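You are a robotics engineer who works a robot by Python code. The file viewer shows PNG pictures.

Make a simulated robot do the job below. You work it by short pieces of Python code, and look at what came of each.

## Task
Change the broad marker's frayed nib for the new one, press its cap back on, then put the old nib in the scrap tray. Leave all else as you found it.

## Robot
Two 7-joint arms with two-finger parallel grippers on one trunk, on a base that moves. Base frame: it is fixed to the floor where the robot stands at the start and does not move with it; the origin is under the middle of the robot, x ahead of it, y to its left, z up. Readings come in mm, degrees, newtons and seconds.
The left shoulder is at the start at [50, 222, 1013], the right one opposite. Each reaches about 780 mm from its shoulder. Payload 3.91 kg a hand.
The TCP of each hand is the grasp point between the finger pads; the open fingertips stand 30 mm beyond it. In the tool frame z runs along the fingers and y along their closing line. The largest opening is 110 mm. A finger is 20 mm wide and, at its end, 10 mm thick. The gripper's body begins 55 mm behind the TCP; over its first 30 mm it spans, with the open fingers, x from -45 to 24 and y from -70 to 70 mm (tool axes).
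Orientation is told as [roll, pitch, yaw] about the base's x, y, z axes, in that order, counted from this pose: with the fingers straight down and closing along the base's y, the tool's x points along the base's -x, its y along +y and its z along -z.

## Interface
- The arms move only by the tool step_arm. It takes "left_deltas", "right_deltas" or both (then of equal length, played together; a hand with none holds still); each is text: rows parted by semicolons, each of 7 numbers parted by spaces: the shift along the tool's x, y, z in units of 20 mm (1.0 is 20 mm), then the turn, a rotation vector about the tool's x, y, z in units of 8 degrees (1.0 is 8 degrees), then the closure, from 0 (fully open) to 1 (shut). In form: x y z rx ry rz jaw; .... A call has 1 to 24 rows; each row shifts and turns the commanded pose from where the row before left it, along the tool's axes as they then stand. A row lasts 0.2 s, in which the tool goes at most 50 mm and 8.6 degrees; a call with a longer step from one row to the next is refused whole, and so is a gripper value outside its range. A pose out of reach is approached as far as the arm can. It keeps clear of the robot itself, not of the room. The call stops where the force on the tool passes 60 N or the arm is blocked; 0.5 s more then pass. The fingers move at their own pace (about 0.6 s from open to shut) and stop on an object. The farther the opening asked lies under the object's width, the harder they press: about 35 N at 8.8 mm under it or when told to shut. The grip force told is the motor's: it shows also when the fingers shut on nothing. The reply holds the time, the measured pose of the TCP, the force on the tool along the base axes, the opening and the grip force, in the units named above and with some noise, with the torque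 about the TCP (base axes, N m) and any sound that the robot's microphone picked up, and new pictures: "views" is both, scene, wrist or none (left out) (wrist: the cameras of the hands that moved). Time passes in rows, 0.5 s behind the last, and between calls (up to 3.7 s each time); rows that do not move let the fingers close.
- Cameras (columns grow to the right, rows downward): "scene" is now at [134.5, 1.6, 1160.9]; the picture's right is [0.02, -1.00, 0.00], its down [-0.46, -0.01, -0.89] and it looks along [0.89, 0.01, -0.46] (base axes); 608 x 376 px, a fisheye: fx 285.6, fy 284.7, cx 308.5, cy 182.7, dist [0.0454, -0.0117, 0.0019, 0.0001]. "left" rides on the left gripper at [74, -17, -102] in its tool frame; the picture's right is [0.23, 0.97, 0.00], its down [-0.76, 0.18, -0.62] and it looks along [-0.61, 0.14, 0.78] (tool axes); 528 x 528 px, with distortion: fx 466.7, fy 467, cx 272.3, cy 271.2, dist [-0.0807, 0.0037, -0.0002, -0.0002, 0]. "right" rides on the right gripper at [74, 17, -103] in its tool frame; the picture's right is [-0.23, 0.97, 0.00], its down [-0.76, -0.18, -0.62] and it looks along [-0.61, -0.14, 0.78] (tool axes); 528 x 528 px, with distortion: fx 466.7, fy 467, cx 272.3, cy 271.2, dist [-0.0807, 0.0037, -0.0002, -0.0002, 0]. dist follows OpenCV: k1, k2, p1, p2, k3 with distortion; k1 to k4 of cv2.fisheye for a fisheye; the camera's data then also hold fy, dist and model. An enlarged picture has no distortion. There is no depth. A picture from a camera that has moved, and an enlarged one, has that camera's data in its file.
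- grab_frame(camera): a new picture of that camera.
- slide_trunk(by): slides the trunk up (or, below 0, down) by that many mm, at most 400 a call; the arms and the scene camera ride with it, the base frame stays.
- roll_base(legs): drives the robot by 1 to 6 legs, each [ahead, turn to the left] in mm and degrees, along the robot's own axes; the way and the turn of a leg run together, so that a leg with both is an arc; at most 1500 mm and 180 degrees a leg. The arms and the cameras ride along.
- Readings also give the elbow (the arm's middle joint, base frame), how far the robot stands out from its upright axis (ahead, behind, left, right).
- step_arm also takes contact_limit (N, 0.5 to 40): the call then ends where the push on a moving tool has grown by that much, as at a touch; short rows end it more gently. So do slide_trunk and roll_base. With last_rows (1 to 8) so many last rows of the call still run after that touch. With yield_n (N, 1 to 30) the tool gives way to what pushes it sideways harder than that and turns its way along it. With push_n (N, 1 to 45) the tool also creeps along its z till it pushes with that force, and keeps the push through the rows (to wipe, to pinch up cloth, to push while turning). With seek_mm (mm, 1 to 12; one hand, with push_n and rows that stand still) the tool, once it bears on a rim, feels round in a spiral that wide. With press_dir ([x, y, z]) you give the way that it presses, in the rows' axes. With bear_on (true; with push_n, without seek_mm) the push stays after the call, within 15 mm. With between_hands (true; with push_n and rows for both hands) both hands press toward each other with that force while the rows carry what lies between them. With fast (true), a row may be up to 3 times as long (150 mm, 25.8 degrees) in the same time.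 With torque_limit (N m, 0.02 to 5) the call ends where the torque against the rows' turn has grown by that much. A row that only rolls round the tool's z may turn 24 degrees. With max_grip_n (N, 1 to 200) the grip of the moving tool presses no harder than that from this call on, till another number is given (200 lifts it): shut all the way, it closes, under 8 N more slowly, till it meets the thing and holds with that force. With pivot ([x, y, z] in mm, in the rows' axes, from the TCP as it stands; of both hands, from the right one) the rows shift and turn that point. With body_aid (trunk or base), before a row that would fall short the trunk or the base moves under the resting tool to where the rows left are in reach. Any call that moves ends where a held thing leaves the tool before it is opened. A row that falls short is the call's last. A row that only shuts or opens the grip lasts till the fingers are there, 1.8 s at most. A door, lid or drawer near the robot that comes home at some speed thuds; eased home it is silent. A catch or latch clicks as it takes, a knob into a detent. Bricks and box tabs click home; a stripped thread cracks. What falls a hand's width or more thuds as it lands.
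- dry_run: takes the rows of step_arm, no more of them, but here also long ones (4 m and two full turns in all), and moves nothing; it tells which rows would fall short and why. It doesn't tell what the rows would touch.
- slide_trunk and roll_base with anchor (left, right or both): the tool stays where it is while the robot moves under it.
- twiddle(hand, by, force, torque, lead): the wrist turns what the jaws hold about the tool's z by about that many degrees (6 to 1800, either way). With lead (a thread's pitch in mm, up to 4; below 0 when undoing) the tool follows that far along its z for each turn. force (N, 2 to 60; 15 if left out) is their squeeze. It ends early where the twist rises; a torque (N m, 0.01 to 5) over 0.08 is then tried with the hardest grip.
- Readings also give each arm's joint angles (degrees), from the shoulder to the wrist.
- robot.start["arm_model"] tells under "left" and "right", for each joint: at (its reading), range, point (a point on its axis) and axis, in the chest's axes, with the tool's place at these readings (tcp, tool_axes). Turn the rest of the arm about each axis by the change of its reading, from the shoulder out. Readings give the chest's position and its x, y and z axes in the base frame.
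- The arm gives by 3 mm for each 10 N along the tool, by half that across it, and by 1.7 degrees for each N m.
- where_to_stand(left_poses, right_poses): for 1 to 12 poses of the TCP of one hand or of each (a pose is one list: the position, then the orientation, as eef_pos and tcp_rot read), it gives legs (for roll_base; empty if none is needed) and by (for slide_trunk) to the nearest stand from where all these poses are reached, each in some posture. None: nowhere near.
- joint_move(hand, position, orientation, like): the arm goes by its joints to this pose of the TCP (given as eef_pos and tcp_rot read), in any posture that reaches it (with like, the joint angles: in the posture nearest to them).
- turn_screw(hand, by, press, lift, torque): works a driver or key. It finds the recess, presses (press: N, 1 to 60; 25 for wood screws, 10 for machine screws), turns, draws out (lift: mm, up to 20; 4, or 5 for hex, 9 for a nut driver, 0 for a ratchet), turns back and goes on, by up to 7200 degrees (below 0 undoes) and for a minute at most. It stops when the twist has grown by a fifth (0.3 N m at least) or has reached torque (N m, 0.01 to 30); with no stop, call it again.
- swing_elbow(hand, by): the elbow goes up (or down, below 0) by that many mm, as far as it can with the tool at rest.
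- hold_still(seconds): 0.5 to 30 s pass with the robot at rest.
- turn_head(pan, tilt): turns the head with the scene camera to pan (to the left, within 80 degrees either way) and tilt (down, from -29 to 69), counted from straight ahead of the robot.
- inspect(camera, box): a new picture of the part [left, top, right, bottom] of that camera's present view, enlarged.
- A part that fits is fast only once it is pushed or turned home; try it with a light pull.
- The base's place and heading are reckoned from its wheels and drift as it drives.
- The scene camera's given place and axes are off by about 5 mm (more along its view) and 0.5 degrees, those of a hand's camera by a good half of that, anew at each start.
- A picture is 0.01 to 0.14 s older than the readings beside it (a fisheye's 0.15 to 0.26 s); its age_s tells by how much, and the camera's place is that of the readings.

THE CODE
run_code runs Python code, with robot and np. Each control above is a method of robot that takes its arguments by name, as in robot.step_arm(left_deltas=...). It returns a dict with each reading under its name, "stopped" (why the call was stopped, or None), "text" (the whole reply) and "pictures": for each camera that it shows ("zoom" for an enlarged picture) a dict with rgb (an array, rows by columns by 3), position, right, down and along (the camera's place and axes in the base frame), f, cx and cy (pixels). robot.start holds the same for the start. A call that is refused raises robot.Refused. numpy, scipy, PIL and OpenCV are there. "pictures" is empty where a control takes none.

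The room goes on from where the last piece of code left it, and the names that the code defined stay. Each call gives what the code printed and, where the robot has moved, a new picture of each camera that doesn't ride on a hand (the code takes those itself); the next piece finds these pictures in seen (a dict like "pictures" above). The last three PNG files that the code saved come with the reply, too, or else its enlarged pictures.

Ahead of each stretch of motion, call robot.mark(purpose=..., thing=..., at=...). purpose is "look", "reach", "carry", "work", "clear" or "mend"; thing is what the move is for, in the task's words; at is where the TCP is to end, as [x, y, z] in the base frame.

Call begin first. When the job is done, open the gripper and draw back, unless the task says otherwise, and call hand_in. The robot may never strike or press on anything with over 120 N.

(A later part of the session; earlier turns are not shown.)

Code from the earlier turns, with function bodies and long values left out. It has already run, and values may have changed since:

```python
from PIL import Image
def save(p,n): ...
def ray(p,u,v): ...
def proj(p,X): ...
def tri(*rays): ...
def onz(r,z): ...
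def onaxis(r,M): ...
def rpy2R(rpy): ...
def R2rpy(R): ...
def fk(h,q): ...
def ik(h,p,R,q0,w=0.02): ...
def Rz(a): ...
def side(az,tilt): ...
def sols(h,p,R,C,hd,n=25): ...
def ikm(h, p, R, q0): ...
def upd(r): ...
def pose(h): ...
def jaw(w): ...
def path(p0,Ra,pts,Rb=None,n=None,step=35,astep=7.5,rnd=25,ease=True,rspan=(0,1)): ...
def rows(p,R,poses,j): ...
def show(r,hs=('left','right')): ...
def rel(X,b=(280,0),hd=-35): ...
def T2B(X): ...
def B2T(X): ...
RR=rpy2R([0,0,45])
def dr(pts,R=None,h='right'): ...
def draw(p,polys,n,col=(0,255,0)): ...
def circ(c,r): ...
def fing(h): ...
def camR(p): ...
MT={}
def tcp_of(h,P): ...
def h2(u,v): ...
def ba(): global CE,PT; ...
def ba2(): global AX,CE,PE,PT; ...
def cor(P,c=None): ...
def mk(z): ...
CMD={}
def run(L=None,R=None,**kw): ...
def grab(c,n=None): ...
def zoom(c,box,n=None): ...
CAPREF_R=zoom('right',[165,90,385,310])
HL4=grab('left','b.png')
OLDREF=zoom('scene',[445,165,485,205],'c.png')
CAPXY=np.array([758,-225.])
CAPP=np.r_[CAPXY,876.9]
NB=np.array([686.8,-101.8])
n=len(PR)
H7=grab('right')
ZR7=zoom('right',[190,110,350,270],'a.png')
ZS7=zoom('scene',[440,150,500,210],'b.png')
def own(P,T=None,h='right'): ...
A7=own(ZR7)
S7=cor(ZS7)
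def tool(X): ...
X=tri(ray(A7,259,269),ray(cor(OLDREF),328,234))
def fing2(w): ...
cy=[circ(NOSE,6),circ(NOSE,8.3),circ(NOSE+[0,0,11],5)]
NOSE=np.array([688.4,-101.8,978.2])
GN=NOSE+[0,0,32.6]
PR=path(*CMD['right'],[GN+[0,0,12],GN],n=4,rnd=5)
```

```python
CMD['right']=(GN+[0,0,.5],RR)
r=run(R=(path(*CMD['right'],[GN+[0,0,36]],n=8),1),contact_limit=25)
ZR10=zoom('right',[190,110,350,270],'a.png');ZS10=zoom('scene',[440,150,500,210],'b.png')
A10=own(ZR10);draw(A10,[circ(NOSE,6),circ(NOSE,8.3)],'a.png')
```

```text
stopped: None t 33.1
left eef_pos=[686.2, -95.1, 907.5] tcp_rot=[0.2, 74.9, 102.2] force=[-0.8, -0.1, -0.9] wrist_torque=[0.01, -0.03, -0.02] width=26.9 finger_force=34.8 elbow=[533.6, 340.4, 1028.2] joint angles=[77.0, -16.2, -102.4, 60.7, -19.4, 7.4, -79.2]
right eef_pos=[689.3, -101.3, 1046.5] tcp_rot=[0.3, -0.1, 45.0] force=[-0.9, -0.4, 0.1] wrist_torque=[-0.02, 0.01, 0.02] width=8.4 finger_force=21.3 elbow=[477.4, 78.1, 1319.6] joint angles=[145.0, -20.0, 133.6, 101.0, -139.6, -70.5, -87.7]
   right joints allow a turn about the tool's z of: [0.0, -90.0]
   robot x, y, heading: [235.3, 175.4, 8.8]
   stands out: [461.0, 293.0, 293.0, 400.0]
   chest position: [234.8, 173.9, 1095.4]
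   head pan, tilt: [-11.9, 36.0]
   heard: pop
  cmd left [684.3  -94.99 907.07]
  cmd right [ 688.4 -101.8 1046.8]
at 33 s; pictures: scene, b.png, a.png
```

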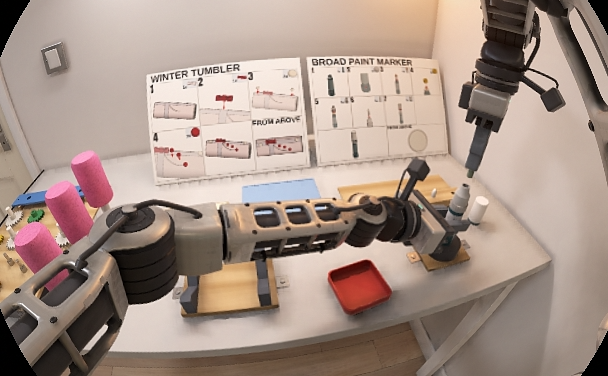

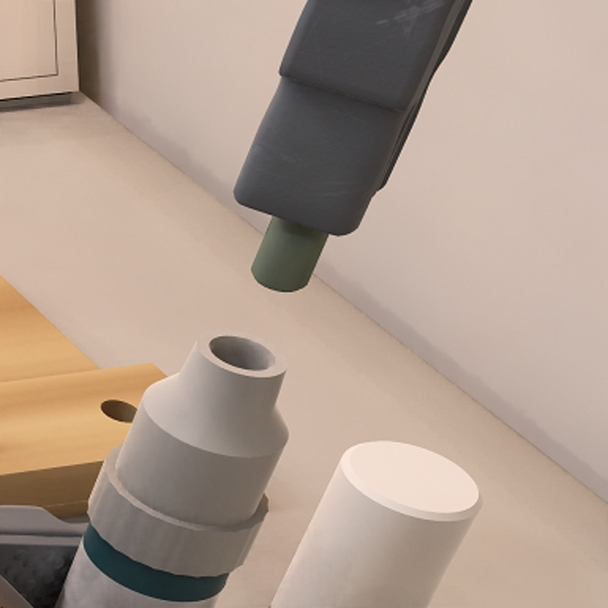

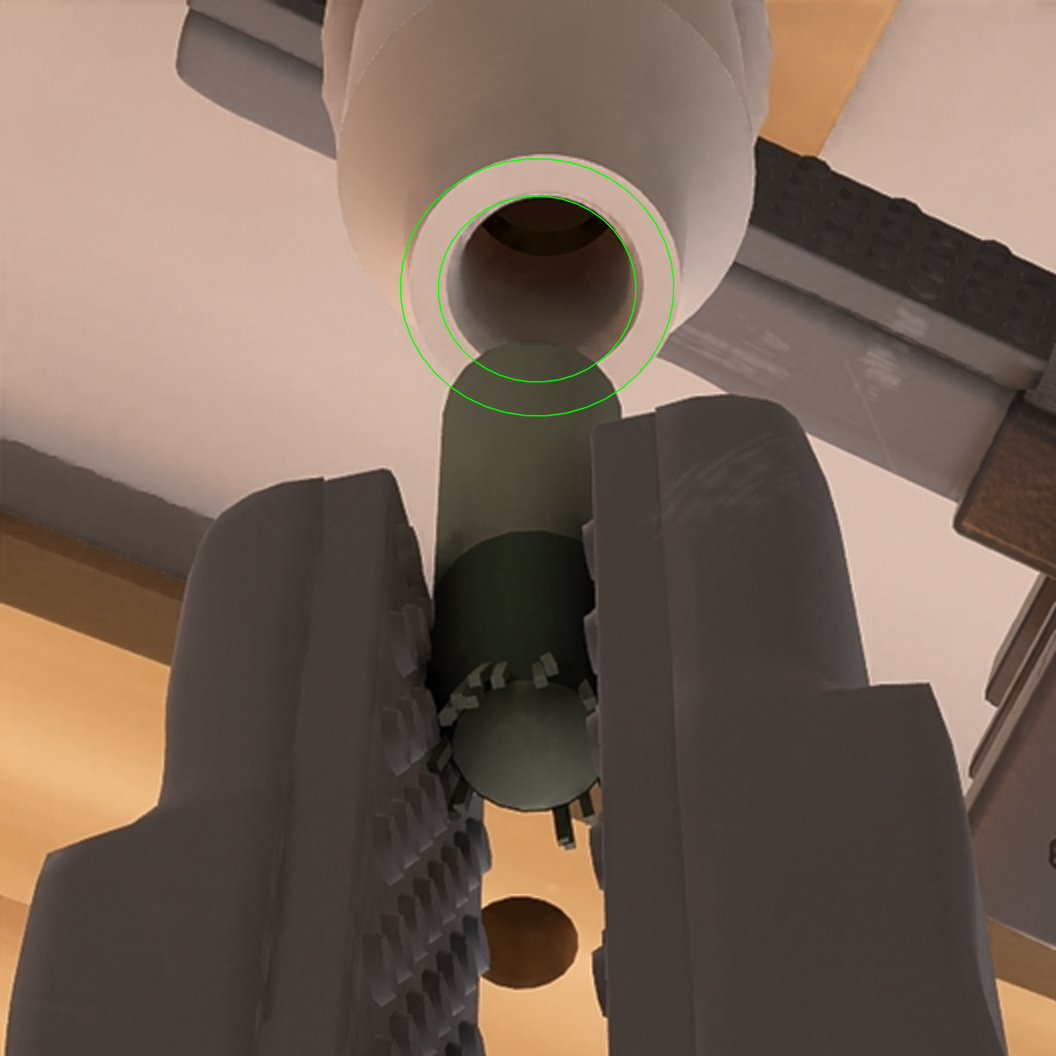

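```python
S10=cor(ZS10)
X=tri(ray(A10,*h2(532,425)),ray(S10,279,274));print('nib bottom',X,tool(X[0]));OB=tool(X[0])
X=tri(ray(A10,*h2(544,286)),ray(S10,242,353));print('nose',X)
SP=PT['spare']
robot.mark(purpose='carry',thing='frayed nib',at=[840,-202,875])
PR=path(*CMD['right'],[[775,-160,1040],[*SP[:2],950],SP+[0,0,OB[2]+14]],rnd=45)
d=robot.dry_run(right_deltas=rows(*CMD['right'],PR,1))['text'];print(d);assert d.startswith('every')
r=run(R=(PR,1))
H11=grab('right','c.png');ZR11=zoom('right',[190,110,350,270]);ZS11=zoom('scene',[415,160,475,220],'b.png')
A11=own(ZR11);draw(A11,[circ(SP,5.6)],'a.png');print(tcp_of('right',H11)[0])
```

```text
nib bottom (array([ 687.4, -102.7,  998.7]), [0.0, 0.0]) [ 1.34  0.07 48.1 ]
nose (array([ 687.3, -102. ,  979.6]), [0.1, 0.1])
every row is in reach
stopped: None t 35.4
left eef_pos=[686.2, -95.1, 907.6] tcp_rot=[0.1, 75.0, 102.1] force=[-0.8, -0.4, 0.3] wrist_torque=[0.0, 0.02, 0.0] width=26.9 finger_force=35.1 elbow=[533.6, 340.4, 1028.2] joint angles=[77.0, -16.2, -102.4, 60.7, -19.4, 7.4, -79.2]
right eef_pos=[840.8, -201.3, 902.2] tcp_rot=[0.3, -0.1, 45.0] force=[0.4, 0.1, -0.4] wrist_torque=[0.01, -0.01, -0.01] width=8.4 finger_force=20.7 elbow=[610.2, -41.4, 1157.1] joint angles=[104.0, 5.9, 122.6, 49.5, -123.6, -75.3, -83.2]
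   right joints allow a turn about the tool's z of: [260.0, -90.0]
   robot x, y, heading: [235.3, 175.4, 8.8]
   stands out: [595.0, 293.0, 293.0, 522.0]
   chest position: [234.7, 173.9, 1095.2]
   head pan, tilt: [-11.9, 36.0]
  cmd left [684.3  -94.99 907.07]
  cmd right [ 840.4  -202.54  902.48]
[ 841.32 -202.63  901.74]
at 35 s; pictures: scene, c.png, b.png, a.png
```

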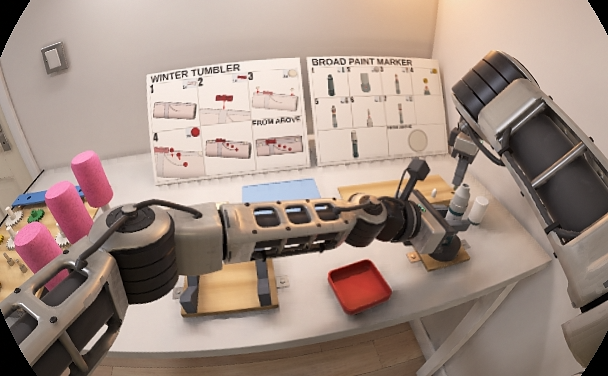

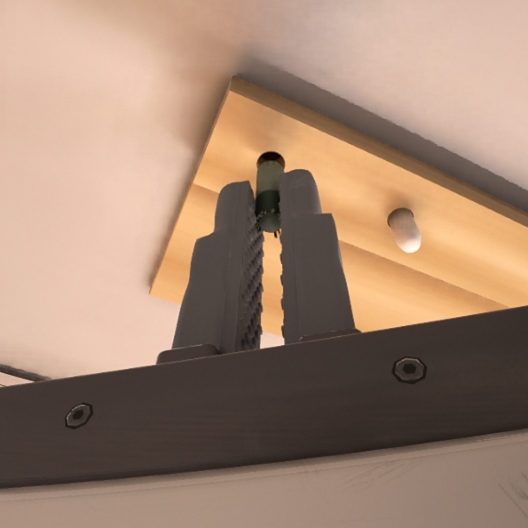

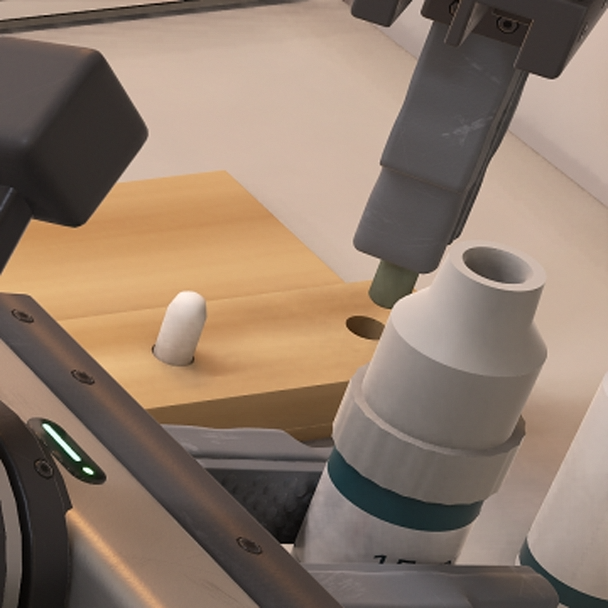

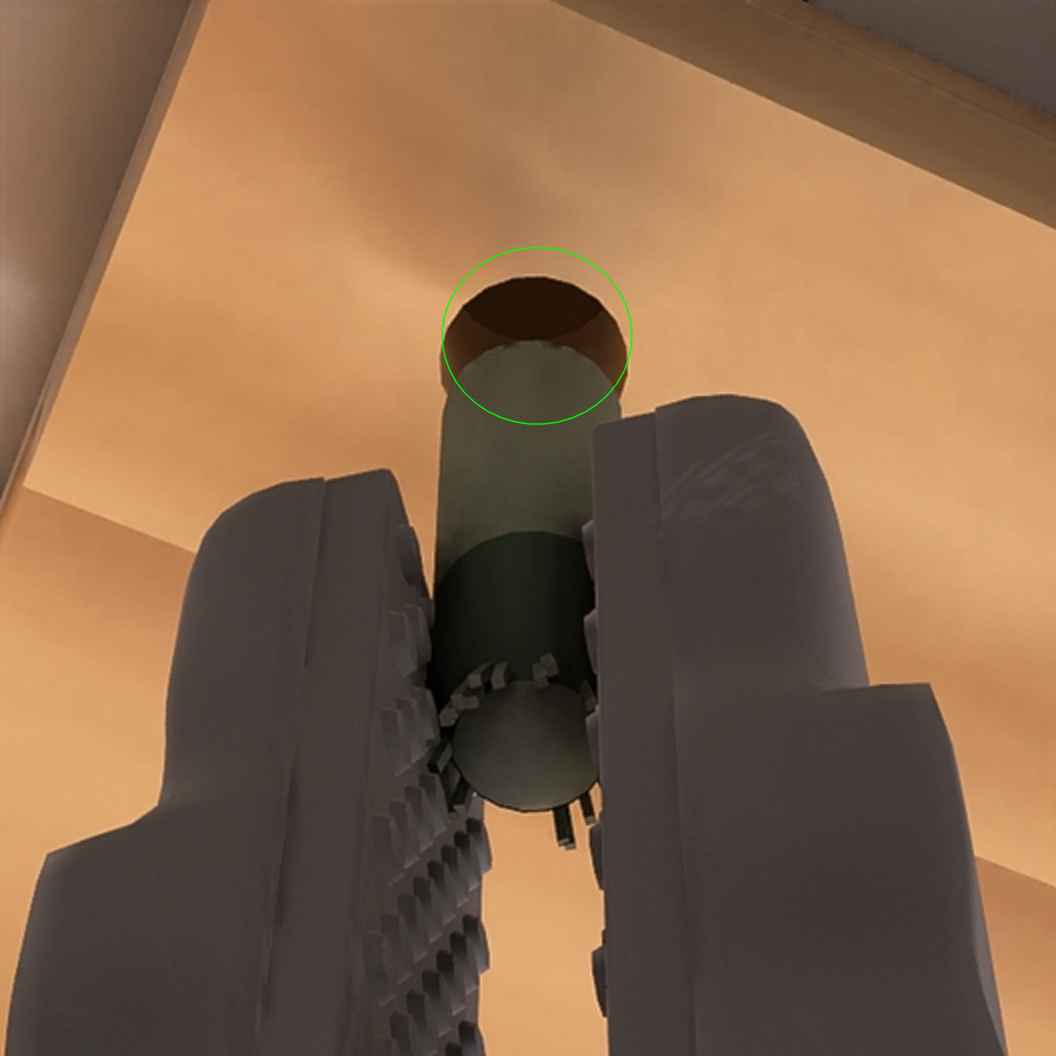

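```python
S11=cor(ZS11)
Xh=tri(ray(A11,*h2(534,366)),ray(S11,368,328));Xn=tri(ray(A11,*h2(532,425)),ray(S11,389,297))
print(Xh,Xn,tool(Xn[0]),Xh[0]-Xn[0])
ZR12=zoom('right',[350,180,450,280],'a.png');ZS12=zoom('scene',[425,180,460,205],'b.png')
```

```text
(array([ 841.2, -202.2,  840.6]), [0.8, 0.8]) (array([ 839.5, -203.4,  852.8]), [0.7, 0.7]) [ 1.25  0.02 49.68] [  1.7   1.2 -12.2]
at 35 s; pictures: a.png, b.png
```

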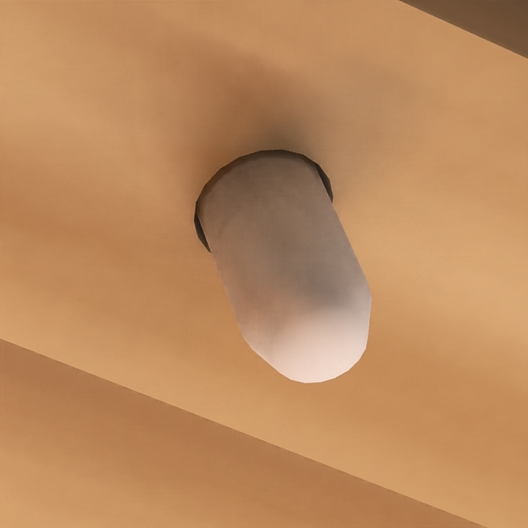

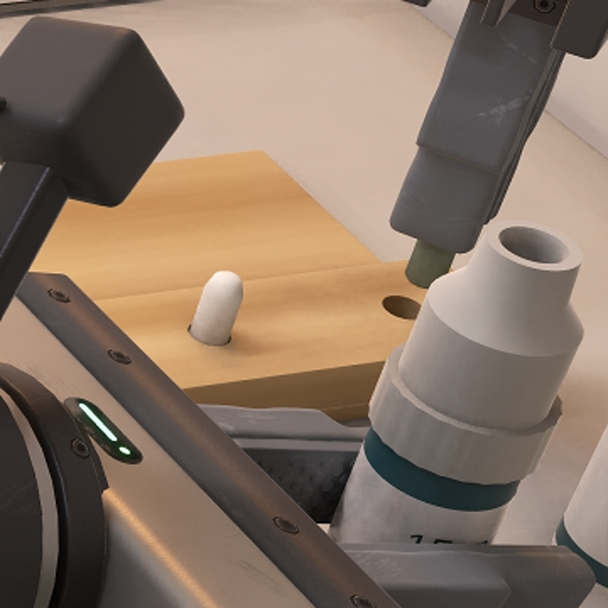

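```python
A12=own(ZR12)
NH=tri(ray(A12,264,211),ray(S11,174,354));NT=tri(ray(A12,318,340),ray(S11,191,296));print('new nib',NH,NT)
p0=CMD['right'][0].copy();o=np.array([1.6,1.2,0])
PR=[(p0+o*min(1,z/8)-[0,0,z],RR) for z in (4,8,11,14,17,20,23,25,26.5,28)]
r=run(R=(PR,1),contact_limit=3)
ZR13=zoom('right',[190,110,350,270],'a.png');ZS13=zoom('scene',[415,160,475,220],'b.png');print(tcp_of('right',ZR13)[0])
```

```text
new nib (array([ 833.2, -142.7,  840.8]), [0.8, 0.8]) (array([ 833.5, -142.7,  860. ]), [0.1, 0.1])
stopped: stopped in row 10 (right hand): the force on the tool changed by as much as was asked; the commanded pose now lies on the row's line, as far along as the tool got t 38.2
left eef_pos=[686.2, -95.1, 907.5] tcp_rot=[0.3, 74.9, 102.2] force=[-0.1, -1.1, -0.7] wrist_torque=[-0.01, 0.0, 0.01] width=26.9 finger_force=34.7 elbow=[533.6, 340.4, 1028.2] joint angles=[77.1, -16.2, -102.4, 60.7, -19.4, 7.4, -79.2]
right eef_pos=[842.9, -201.2, 875.7] tcp_rot=[0.3, -0.1, 45.0] force=[0.7, -0.1, 0.5] wrist_torque=[-0.03, -0.03, 0.0] width=8.4 finger_force=20.6 elbow=[612.3, -43.7, 1137.8] joint angles=[100.8, 6.2, 123.0, 48.4, -121.8, -73.4, -83.0]
   right joints allow a turn about the tool's z of: [250.0, -90.0]
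   robot x, y, heading: [235.4, 175.4, 8.8]
   stands out: [598.0, 293.0, 293.0, 521.0]
   chest position: [234.7, 173.9, 1095.2]
   head pan, tilt: [-11.9, 36.0]
   stopped in row 10 (right hand): the force on the tool changed by as much as was asked; the commanded pose now lies on the row's line, as far along as the tool got
  cmd left [684.3  -94.99 907.07]
  cmd right [ 842.   -201.34  874.48]
[ 841.83 -200.69  875.98]
at 38 s; pictures: scene, a.png, b.png
```

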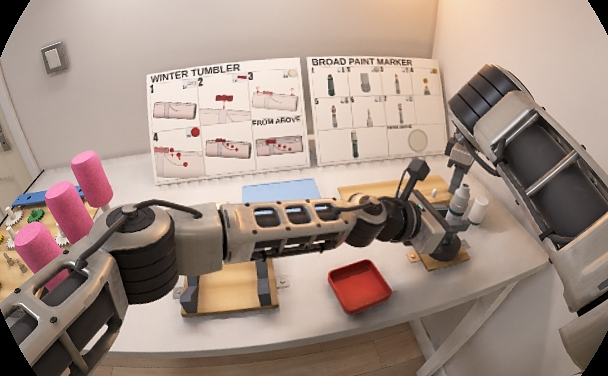

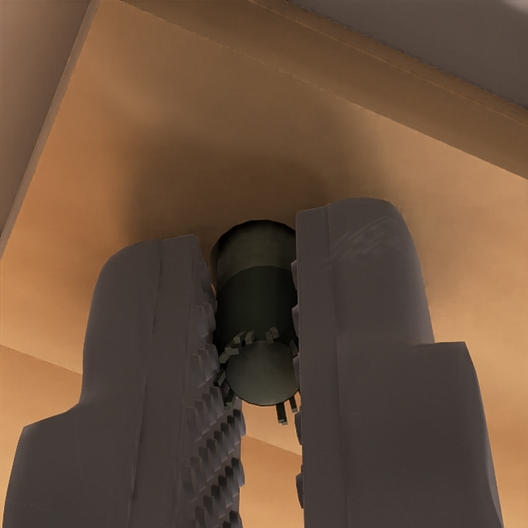

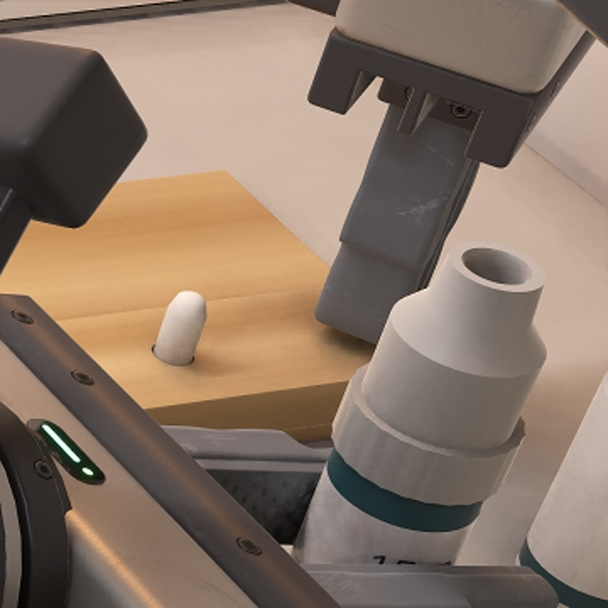

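```python
PARK=np.array([842,-201.34,876.0]);CMD['right']=(PARK.copy(),RR)
GW=np.array([833.4,-142.7,876.8])
robot.mark(purpose='reach',thing='new nib',at=GW.round().tolist())
PR=path(*CMD['right'],[PARK+[0,0,30],GW+[0,0,30],GW],n=8,rnd=14)
r=run(R=([CMD['right']]+PR+PR[-1:],[jaw(26)]*8+[jaw(22),1]),max_grip_n=17)
ZR14=zoom('right',[190,110,350,270],'a.png');ZS14=zoom('scene',[415,160,475,220],'b.png');print(tcp_of('right',ZR14)[0]);grab('right','c.png');
```

```text
stopped: None t 41.5
left eef_pos=[686.2, -95.1, 907.5] tcp_rot=[0.3, 74.9, 102.2] force=[-0.4, -0.4, -0.1] wrist_torque=[-0.05, 0.04, 0.01] width=26.9 finger_force=34.9 elbow=[533.6, 340.4, 1028.2] joint angles=[77.1, -16.2, -102.4, 60.7, -19.4, 7.4, -79.1]
right eef_pos=[833.1, -141.9, 875.8] tcp_rot=[0.3, -0.1, 45.0] force=[-0.3, -0.5, -0.4] wrist_torque=[0.01, -0.02, 0.06] width=8.5 finger_force=22.5 elbow=[605.0, 12.4, 1155.1] joint angles=[103.7, -4.3, 124.0, 59.7, -119.8, -70.4, -82.4]
   right joints allow a turn about the tool's z of: [250.0, -100.0]
   robot x, y, heading: [235.3, 175.4, 8.8]
   stands out: [598.0, 293.0, 293.0, 461.0]
   chest position: [234.7, 173.9, 1094.8]
   head pan, tilt: [-11.9, 36.0]
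  cmd left [684.3  -94.99 907.07]
  cmd right [ 833.4 -142.7  876.8]
[ 833.36 -141.7   876.36]
at 42 s; pictures: scene, a.png, b.png, c.png
```

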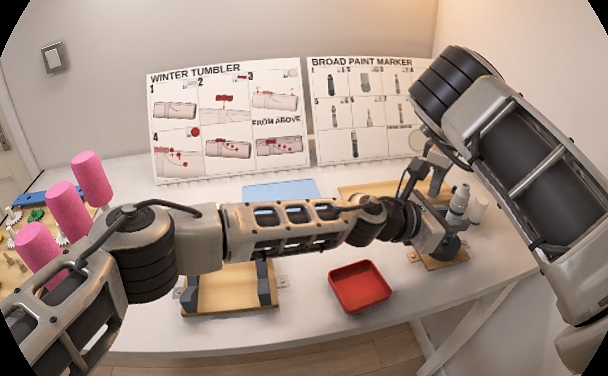

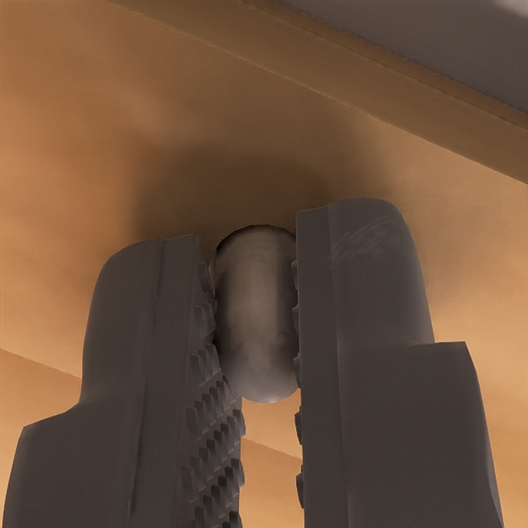

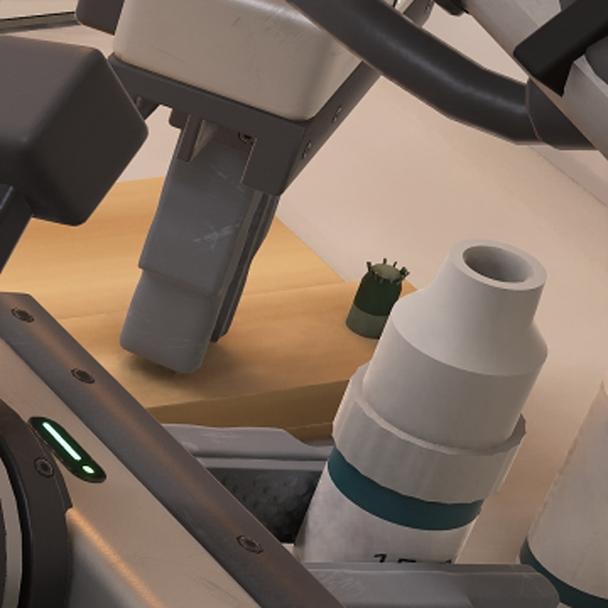

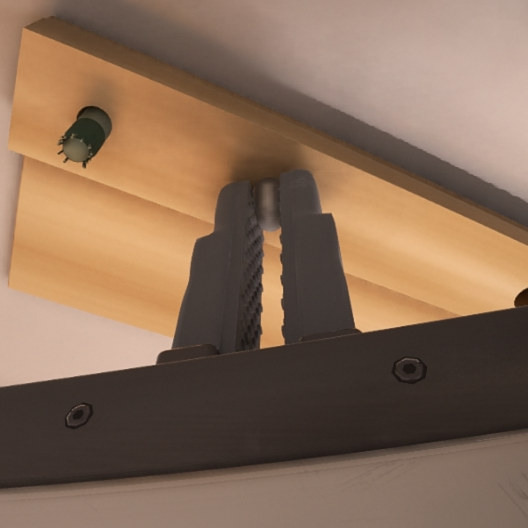

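```python
robot.mark(purpose='carry',thing='new nib',at=[688,-102,1011])
NX=np.array([688.0,-101.7])
PR=path(*CMD['right'],[GW+[0,0,75],[765,-125,1050],[*NX,1050],[*NX,1038]],rnd=40,step=30)
PR=[(GW+[0,0,6],RR)]+PR
d=robot.dry_run(right_deltas=rows(*CMD['right'],PR,1))['text'];print(d);assert d.startswith('every')
r=run(R=(PR,1))
ZR15=zoom('right',[190,110,350,270]);ZS15=zoom('scene',[440,150,500,210])
A15=own(ZR15);S15=cor(ZS15);nb=CMD['right'][0]-[0,0,49]
cy=[circ([687.3,-102,979.6],6),circ(nb,5)]
draw(A15,cy,'a.png');draw(S15,cy,'b.png');print(tcp_of('right',ZR15)[0])
```

```text
every row is in reach
stopped: None t 44.7
left eef_pos=[686.2, -95.2, 907.6] tcp_rot=[0.4, 74.9, 102.2] force=[-0.5, -0.7, -0.2] wrist_torque=[0.03, -0.03, -0.01] width=26.9 finger_force=35.3 elbow=[533.6, 340.4, 1028.2] joint angles=[77.2, -16.2, -102.5, 60.8, -19.4, 7.4, -79.1]
right eef_pos=[688.4, -101.1, 1039.1] tcp_rot=[0.2, -0.1, 44.9] force=[0.2, -0.4, 0.1] wrist_torque=[-0.01, -0.02, 0.01] width=8.4 finger_force=22.3 elbow=[477.5, 76.3, 1318.1] joint angles=[144.6, -20.0, 134.1, 101.9, -139.1, -69.3, -87.9]
   right joints allow a turn about the tool's z of: [0.0, -90.0]
   robot x, y, heading: [235.4, 175.4, 8.8]
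   stands out: [460.0, 293.0, 293.0, 399.0]
   chest position: [236.1, 175.0, 1093.1]
   head pan, tilt: [-11.9, 36.0]
  cmd left [684.3  -94.99 907.07]
  cmd right [ 688.  -101.7 1038. ]
[ 689.4  -100.87 1039.46]
at 45 s; pictures: scene, a.png, b.png
```

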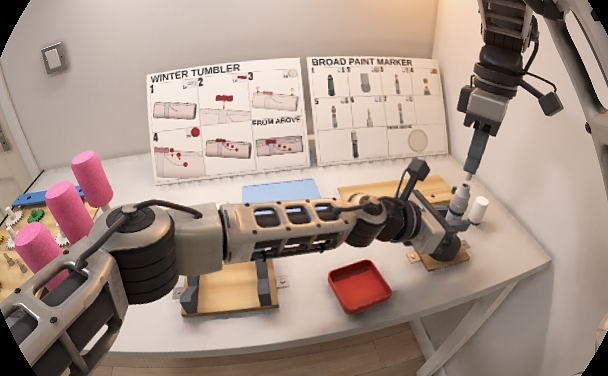

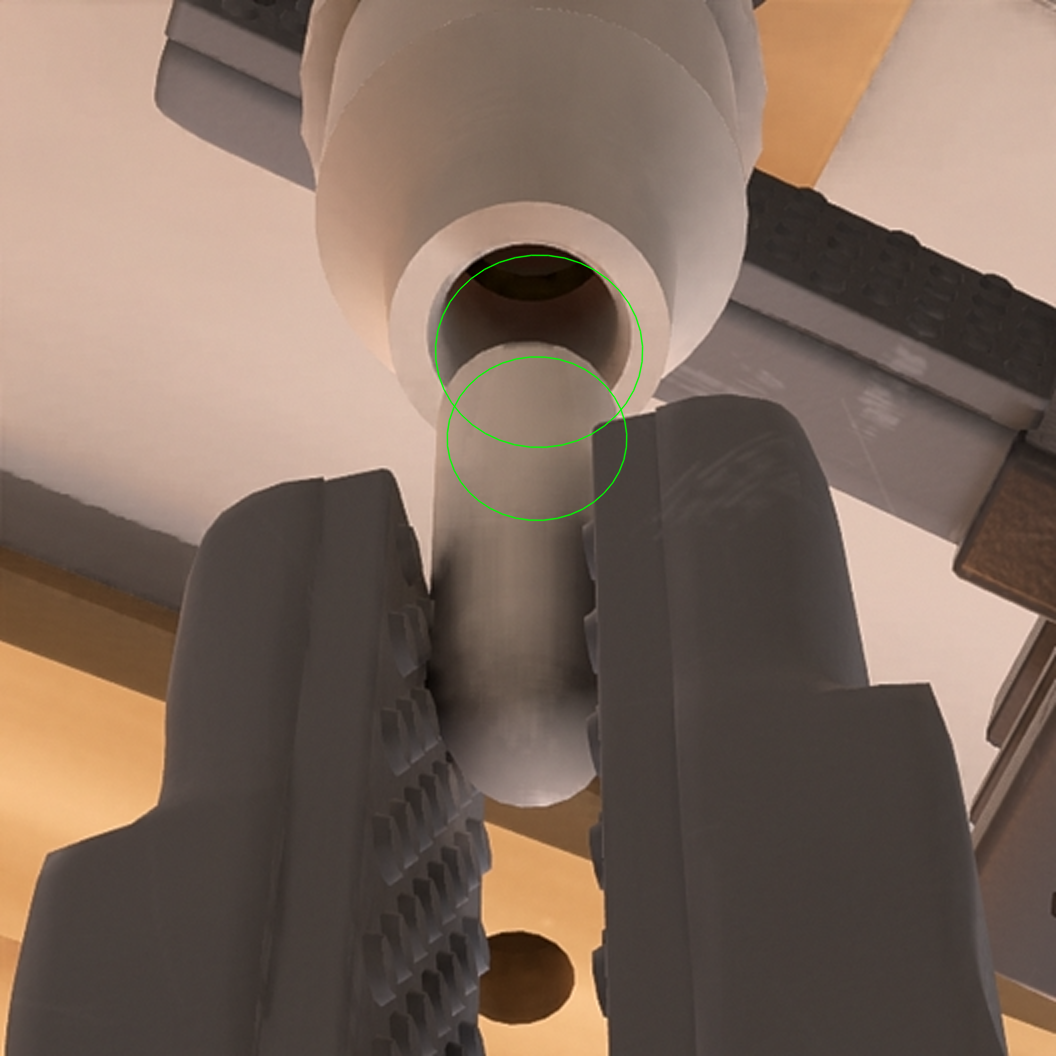

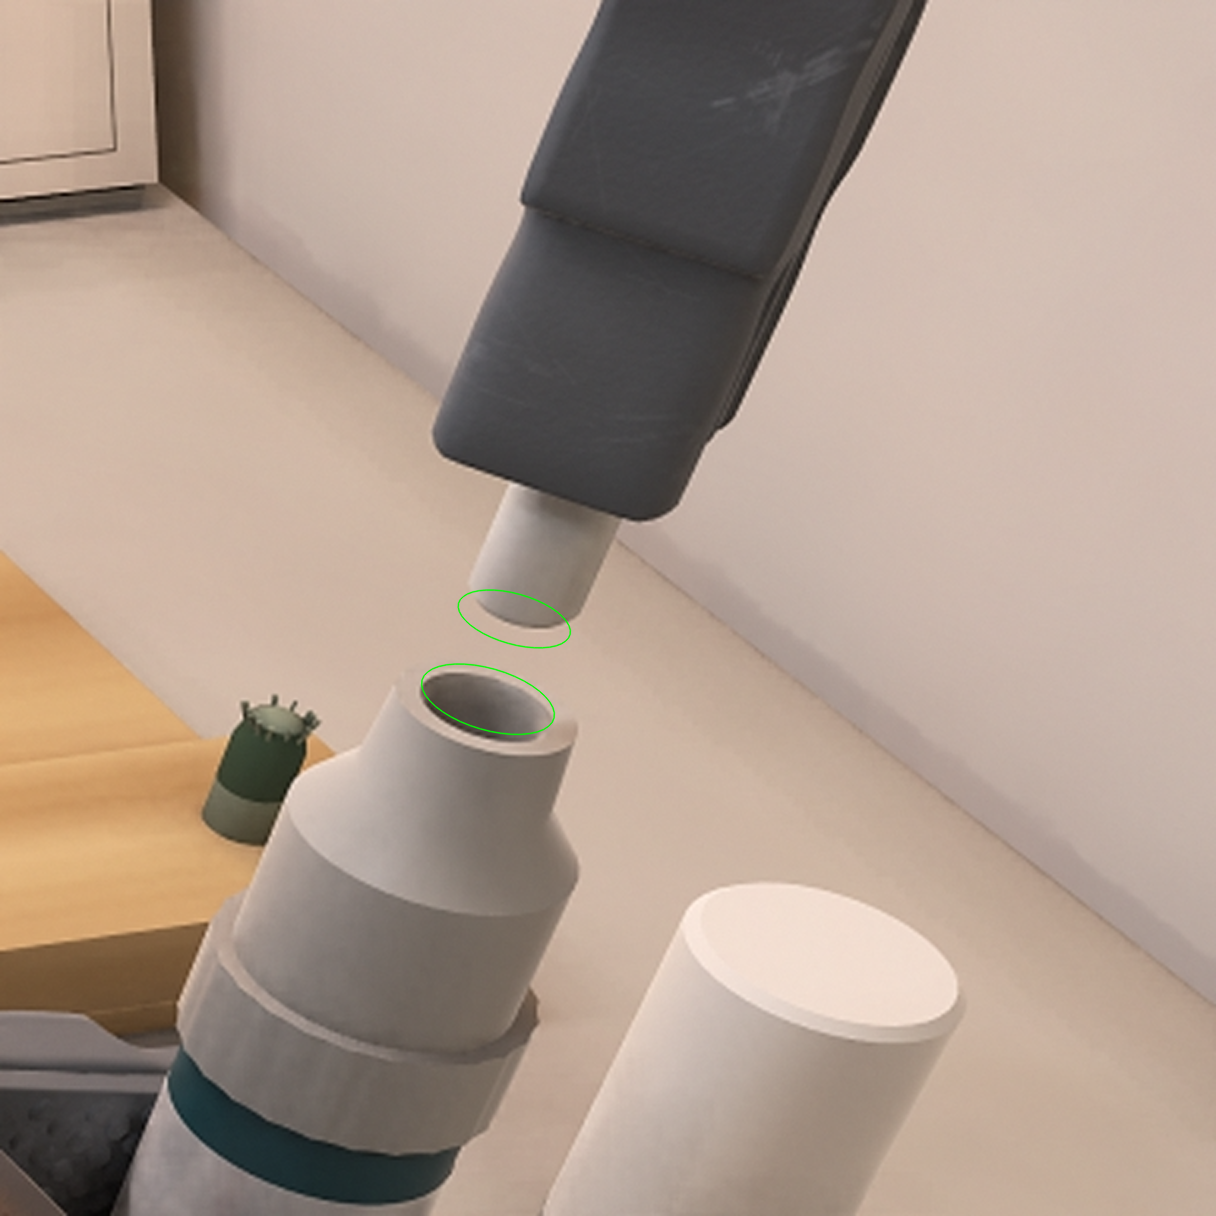

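```python
Xh=tri(ray(A15,*h2(529,339)),ray(S15,*h2(485,705)));Xn=tri(ray(A15,*h2(527,426)),ray(S15,*h2(525,600)))
o=Xh[0]-Xn[0];print(Xh,Xn,o)
assert np.linalg.norm(o[:2])<2
gap=-o[2];o[2]=0;p0=CMD['right'][0].copy()
robot.mark(purpose='work',thing='new nib',at=[688,-102,1010])
PR=[(p0+o*min(1,z/7)-[0,0,z],RR) for z in [3.5,7]+[gap+k for k in (0,3,7,11,14,16,17.5,19,20.5,22)]]
r=run(R=(PR,1),contact_limit=14)
ZR16=zoom('right',[190,110,350,270],'a.png');ZS16=zoom('scene',[440,150,500,210],'b.png');print(tcp_of('right',ZR16)[0])
```

```text
(array([ 687.5, -102.5,  978.4]), [0.2, 0.2]) (array([ 687.6, -102.6,  990.7]), [0.8, 0.8]) [ -0.1   0.1 -12.3]
stopped: None t 47.3
left eef_pos=[684.9, -94.5, 906.9] tcp_rot=[0.0, 74.8, 101.9] force=[0.9, -1.1, -6.1] wrist_torque=[0.01, -0.01, 0.02] width=26.9 finger_force=35.1 elbow=[536.9, 340.3, 1025.7] joint angles=[76.9, -16.3, -102.4, 60.5, -19.5, 7.5, -79.3]
right eef_pos=[688.9, -100.0, 1010.6] tcp_rot=[0.2, -0.1, 44.9] force=[-2.3, 0.5, 13.9] wrist_torque=[0.05, 0.14, -0.01] width=8.4 finger_force=22.1 elbow=[490.5, 76.3, 1312.8] joint angles=[141.9, -19.7, 135.2, 104.1, -136.3, -65.1, -89.8]
   right joints allow a turn about the tool's z of: [0.0, -90.0]
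   robot x, y, heading: [235.3, 175.4, 8.8]
   stands out: [460.0, 293.0, 293.0, 400.0]
   chest position: [234.3, 174.3, 1093.8]
   head pan, tilt: [-11.9, 36.0]
   heard: snap
  cmd left [684.3  -94.99 907.07]
  cmd right [ 687.9 -101.6 1003.7]
[ 688.82 -101.46 1010.08]
at 47 s; pictures: scene, a.png, b.png
```

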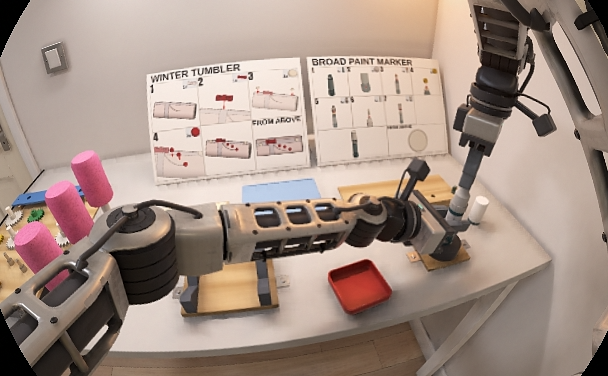

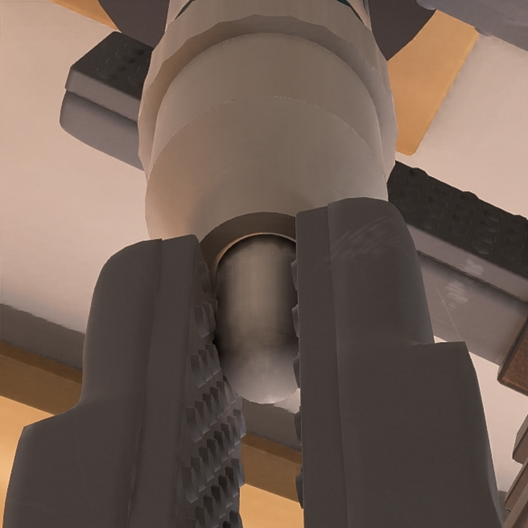

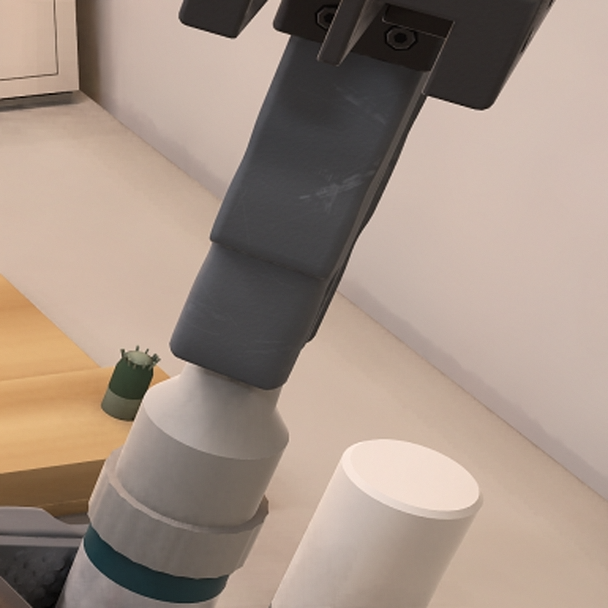

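```python
p0=CMD['right'][0].copy()
r=run(R=(path(*CMD['right'],[p0+[0,0,3]],n=1),1))
f=r['right_force'][2]
if f>0:
    r=run(R=(path(*CMD['right'],[p0+[0,0,8.3]],n=6,ease=False),1),contact_limit=f+3)
ZR17=zoom('right',[190,110,350,270],'a.png');print(tcp_of('right',ZR17)[0])
```

```text
stopped: None t 47.8
left eef_pos=[685.0, -94.6, 907.0] tcp_rot=[0.1, 74.8, 102.0] force=[1.0, 0.0, -6.2] wrist_torque=[0.03, 0.03, 0.04] width=26.9 finger_force=35.2 elbow=[534.6, 343.2, 1028.6] joint angles=[77.1, -16.3, -102.5, 60.6, -19.4, 7.4, -79.1]
right eef_pos=[689.1, -100.1, 1010.7] tcp_rot=[0.2, -0.1, 44.9] force=[0.1, 0.0, 7.9] wrist_torque=[0.02, 0.05, 0.0] width=8.4 finger_force=21.8 elbow=[487.7, 77.2, 1307.0] joint angles=[141.9, -19.7, 135.1, 104.1, -136.4, -65.3, -89.7]
   right joints allow a turn about the tool's z of: [0.0, -90.0]
   robot x, y, heading: [235.4, 175.4, 8.8]
   stands out: [460.0, 293.0, 293.0, 400.0]
   chest position: [234.7, 174.1, 1093.6]
   head pan, tilt: [-11.9, 36.0]
  cmd left [684.3  -94.99 907.07]
  cmd right [ 687.9 -101.6 1006.7]
stopped: None t 49.3
left eef_pos=[685.2, -95.1, 908.4] tcp_rot=[0.1, 74.9, 101.9] force=[0.4, 0.3, -0.7] wrist_torque=[0.01, 0.0, -0.02] width=26.9 finger_force=35.3 elbow=[534.6, 343.2, 1028.6] joint angles=[77.2, -16.2, -102.4, 60.8, -19.4, 7.3, -79.1]
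right eef_pos=[688.1, -103.3, 1012.1] tcp_rot=[0.4, -0.1, 45.0] force=[0.5, 0.3, -0.7] wrist_torque=[-0.01, 0.03, 0.03] width=8.4 finger_force=21.4 elbow=[489.6, 76.4, 1309.3] joint angles=[142.0, -19.9, 134.9, 104.0, -136.5, -65.6, -89.7]
   right joints allow a turn about the tool's z of: [0.0, -90.0]
   robot x, y, heading: [235.4, 175.4, 8.8]
   stands out: [460.0, 293.0, 293.0, 400.0]
   chest position: [234.6, 173.7, 1093.3]
   head pan, tilt: [-11.9, 36.0]
  cmd left [684.3  -94.99 907.07]
  cmd right [ 687.9 -101.6 1012. ]
[ 689.17 -102.13 1011.87]
at 49 s; pictures: scene, a.png
```

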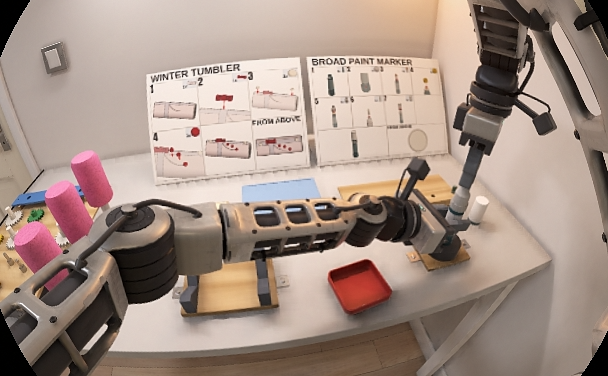

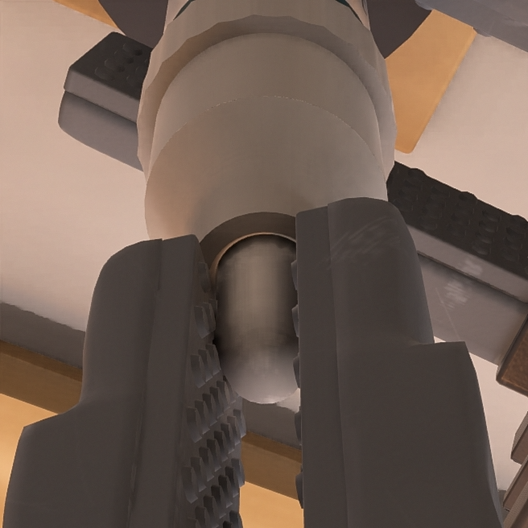

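```python
p1=CMD['right'][0]+[0,0,1.8]
r=run(R=(path(*CMD['right'],[p1],n=2,ease=False),1))
ZR18=zoom('right',[190,110,350,270],'a.png');print(np.abs(ZR18['rgb'][30:260,160:380].astype(float)-ZR16['rgb'][30:260,160:380]).mean())
```

```text
stopped: None t 49.9
left eef_pos=[686.1, -94.4, 908.8] tcp_rot=[0.0, 75.2, 102.0] force=[-0.5, 0.9, 3.2] wrist_torque=[-0.06, -0.01, 0.0] width=26.9 finger_force=34.5 elbow=[535.0, 340.2, 1024.1] joint angles=[77.1, -16.1, -102.2, 61.0, -19.4, 7.3, -79.2]
right eef_pos=[687.2, -100.1, 1013.2] tcp_rot=[0.1, 0.0, 44.9] force=[-0.2, -1.7, -3.5] wrist_torque=[-0.07, 0.05, 0.02] width=8.4 finger_force=21.9 elbow=[489.6, 77.0, 1309.8] joint angles=[142.1, -20.1, 134.9, 104.0, -136.5, -65.7, -89.6]
   right joints allow a turn about the tool's z of: [0.0, -90.0]
   robot x, y, heading: [235.3, 175.4, 8.8]
   stands out: [460.0, 293.0, 293.0, 399.0]
   chest position: [234.5, 173.7, 1093.3]
   head pan, tilt: [-11.9, 36.0]
  cmd left [684.3  -94.99 907.07]
  cmd right [ 687.9 -101.6 1013.8]
1.7368577075098814
at 50 s; pictures: scene, a.png
```

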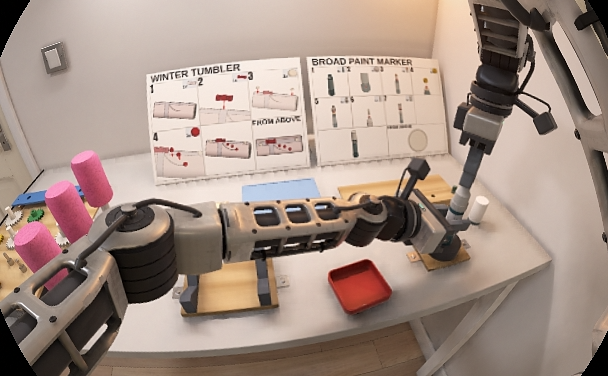

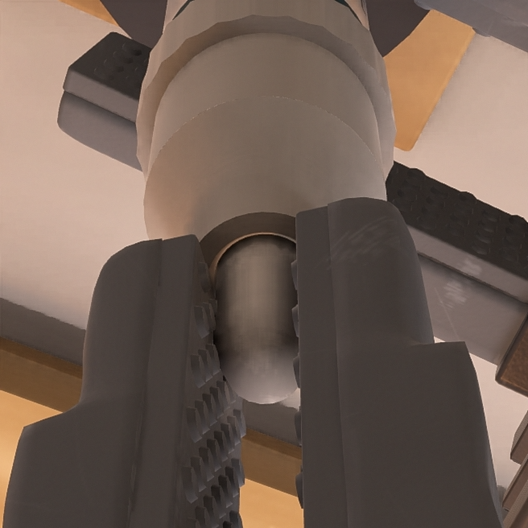

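```python
robot.mark(purpose='reach',thing="marker's cap",at=CAPP.round().tolist())
p0=CMD['right'][0]
PR=path(*CMD['right'],[[*p0[:2],1048],[727,-171,1048],[*CAPXY,975],CAPP],rnd=36,step=32)
n=len(PR)
r=run(R=([CMD['right']]+PR+PR[-1:],[jaw(30)]+list(np.minimum(1,[jaw(w) for w in np.minimum(52,30+8*np.arange(1,n+1))]))+[1]),max_grip_n=200)
ZR19=zoom('right',[165,90,385,310]);Image.fromarray(np.hstack([CAPREF_R['rgb'],ZR19['rgb']])).save('a.png')
NEWREF=zoom('scene',[445,165,485,205]);Image.fromarray(np.hstack([OLDREF['rgb'],NEWREF['rgb']])).save('b.png')
t=grab('left');Image.fromarray(np.hstack([HL4['rgb'],t['rgb']])).save('c.png')
```

```text
stopped: None t 53.6
left eef_pos=[686.0, -94.9, 908.2] tcp_rot=[0.3, 74.8, 102.1] force=[0.3, -0.1, -0.4] wrist_torque=[-0.03, 0.02, -0.01] width=26.9 finger_force=35.1 elbow=[533.6, 341.0, 1028.6] joint angles=[77.0, -16.2, -102.4, 60.7, -19.5, 7.4, -79.2]
right eef_pos=[758.8, -225.0, 876.4] tcp_rot=[0.2, 0.1, 44.9] force=[-0.3, -0.1, 0.3] wrist_torque=[0.03, 0.01, 0.01] width=30.9 finger_force=34.9 elbow=[599.2, -22.8, 1197.2] joint angles=[112.8, 2.5, 128.2, 77.9, -125.1, -60.9, -99.4]
   right joints allow a turn about the tool's z of: [280.0, -80.0]
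   robot x, y, heading: [235.4, 175.4, 8.8]
   stands out: [512.0, 293.0, 293.0, 531.0]
   chest position: [235.2, 173.4, 1095.0]
   head pan, tilt: [-11.9, 36.0]
  cmd left [684.3  -94.99 907.07]
  cmd right [ 758.  -225.   876.9]
at 54 s; pictures: scene, a.png, b.png, c.png
```

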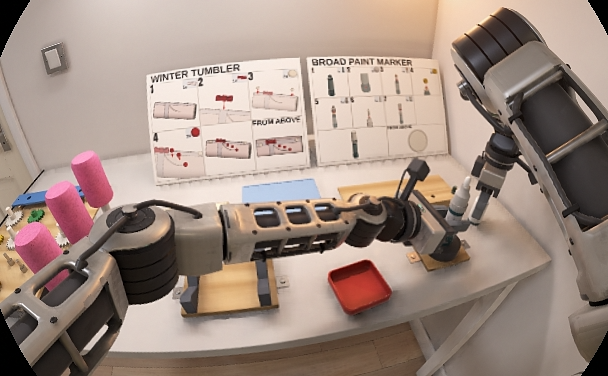

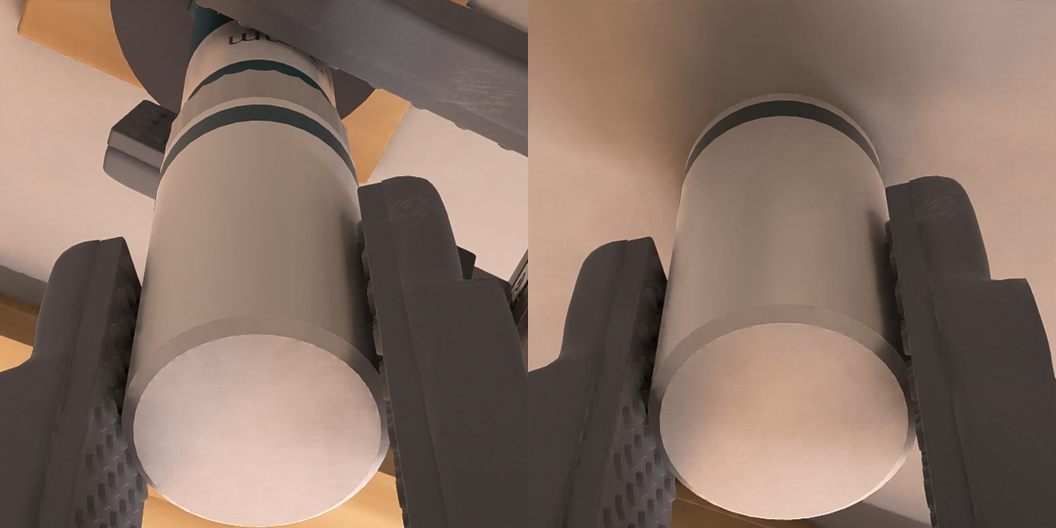

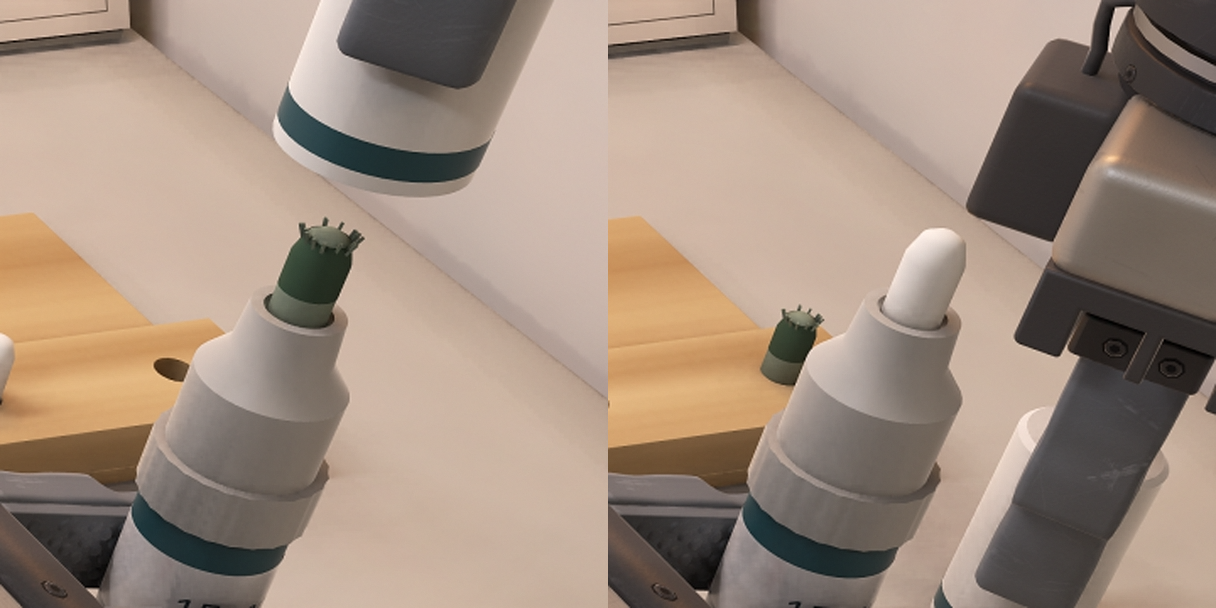

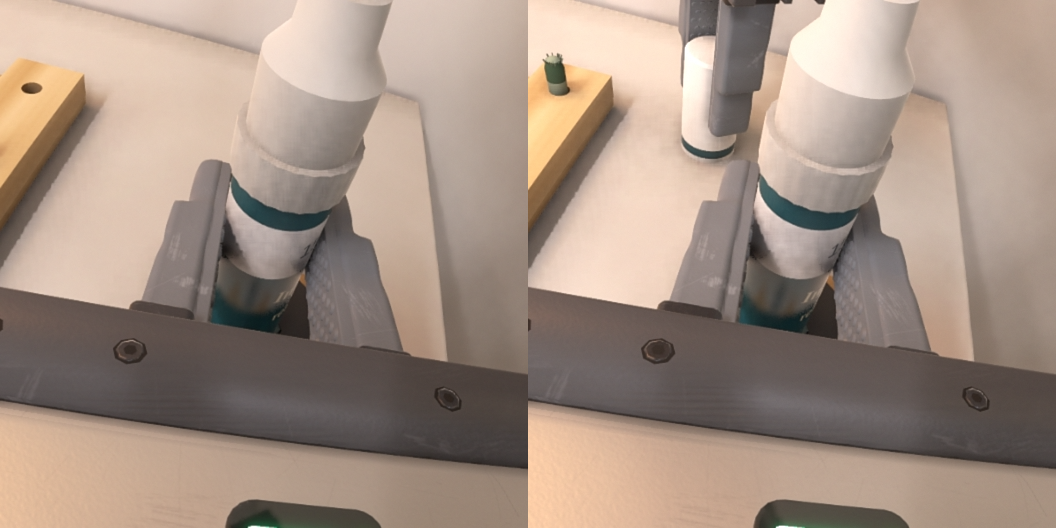

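```python
robot.mark(purpose='carry',thing="marker's cap",at=[687,-102,1002])
CX=np.array([687.1,-102.4])
PR=[(CAPP+[0,0,6],RR)]+path(*CMD['right'],[[*CAPXY,980],[727,-171,1070],[*CX,1070],[*CX,1029]],rnd=36,step=30)
print(np.array([p for p,_ in PR[-5:]]))
PR=[(CAPP+[0,0,6],RR)]+path(*CMD['right'],[[*CAPXY,980],[727,-171,1072],[*CX,1072],[*CX,1060]],rnd=36,step=30)+[(np.r_[CX,z],RR) for z in (1048,1036,1029)]
r=run(R=(PR,1))
ZL20=zoom('left',[200,0,420,220]);ZS20=zoom('scene',[435,160,495,220]);ZR20=zoom('right',[165,30,385,250])
save(ZL20,'a.png');save(ZS20,'b.png');save(ZR20,'c.png')
```

```text
[[ 721.68 -161.89 1065.56]
 [ 707.55 -137.56 1070.  ]
 [ 693.36 -113.16 1066.4 ]
 [ 687.1  -102.4  1043.33]
 [ 687.1  -102.4  1029.  ]]
stopped: None t 57.3
left eef_pos=[686.0, -94.9, 908.2] tcp_rot=[0.4, 74.8, 102.2] force=[-0.6, -0.4, -0.5] wrist_torque=[-0.02, 0.03, 0.0] width=26.9 finger_force=35.1 elbow=[533.6, 341.0, 1028.6] joint angles=[77.0, -16.2, -102.4, 60.7, -19.4, 7.4, -79.2]
right eef_pos=[685.9, -101.2, 1029.1] tcp_rot=[0.2, 0.1, 44.9] force=[-0.2, -0.2, -0.4] wrist_torque=[0.01, -0.02, -0.01] width=30.9 finger_force=34.6 elbow=[484.7, 80.0, 1312.0] joint angles=[142.6, -20.8, 133.0, 102.9, -136.9, -68.6, -89.8]
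   right joints allow a turn about the tool's z of: [0.0, -90.0]
   robot x, y, heading: [235.3, 175.4, 8.8]
   stands out: [459.0, 293.0, 293.0, 400.0]
   chest position: [235.2, 173.4, 1094.9]
   head pan, tilt: [-11.9, 36.0]
  cmd left [684.3  -94.99 907.07]
  cmd right [ 687.1 -102.4 1029. ]
at 57 s; pictures: scene, a.png, b.png, c.png
```

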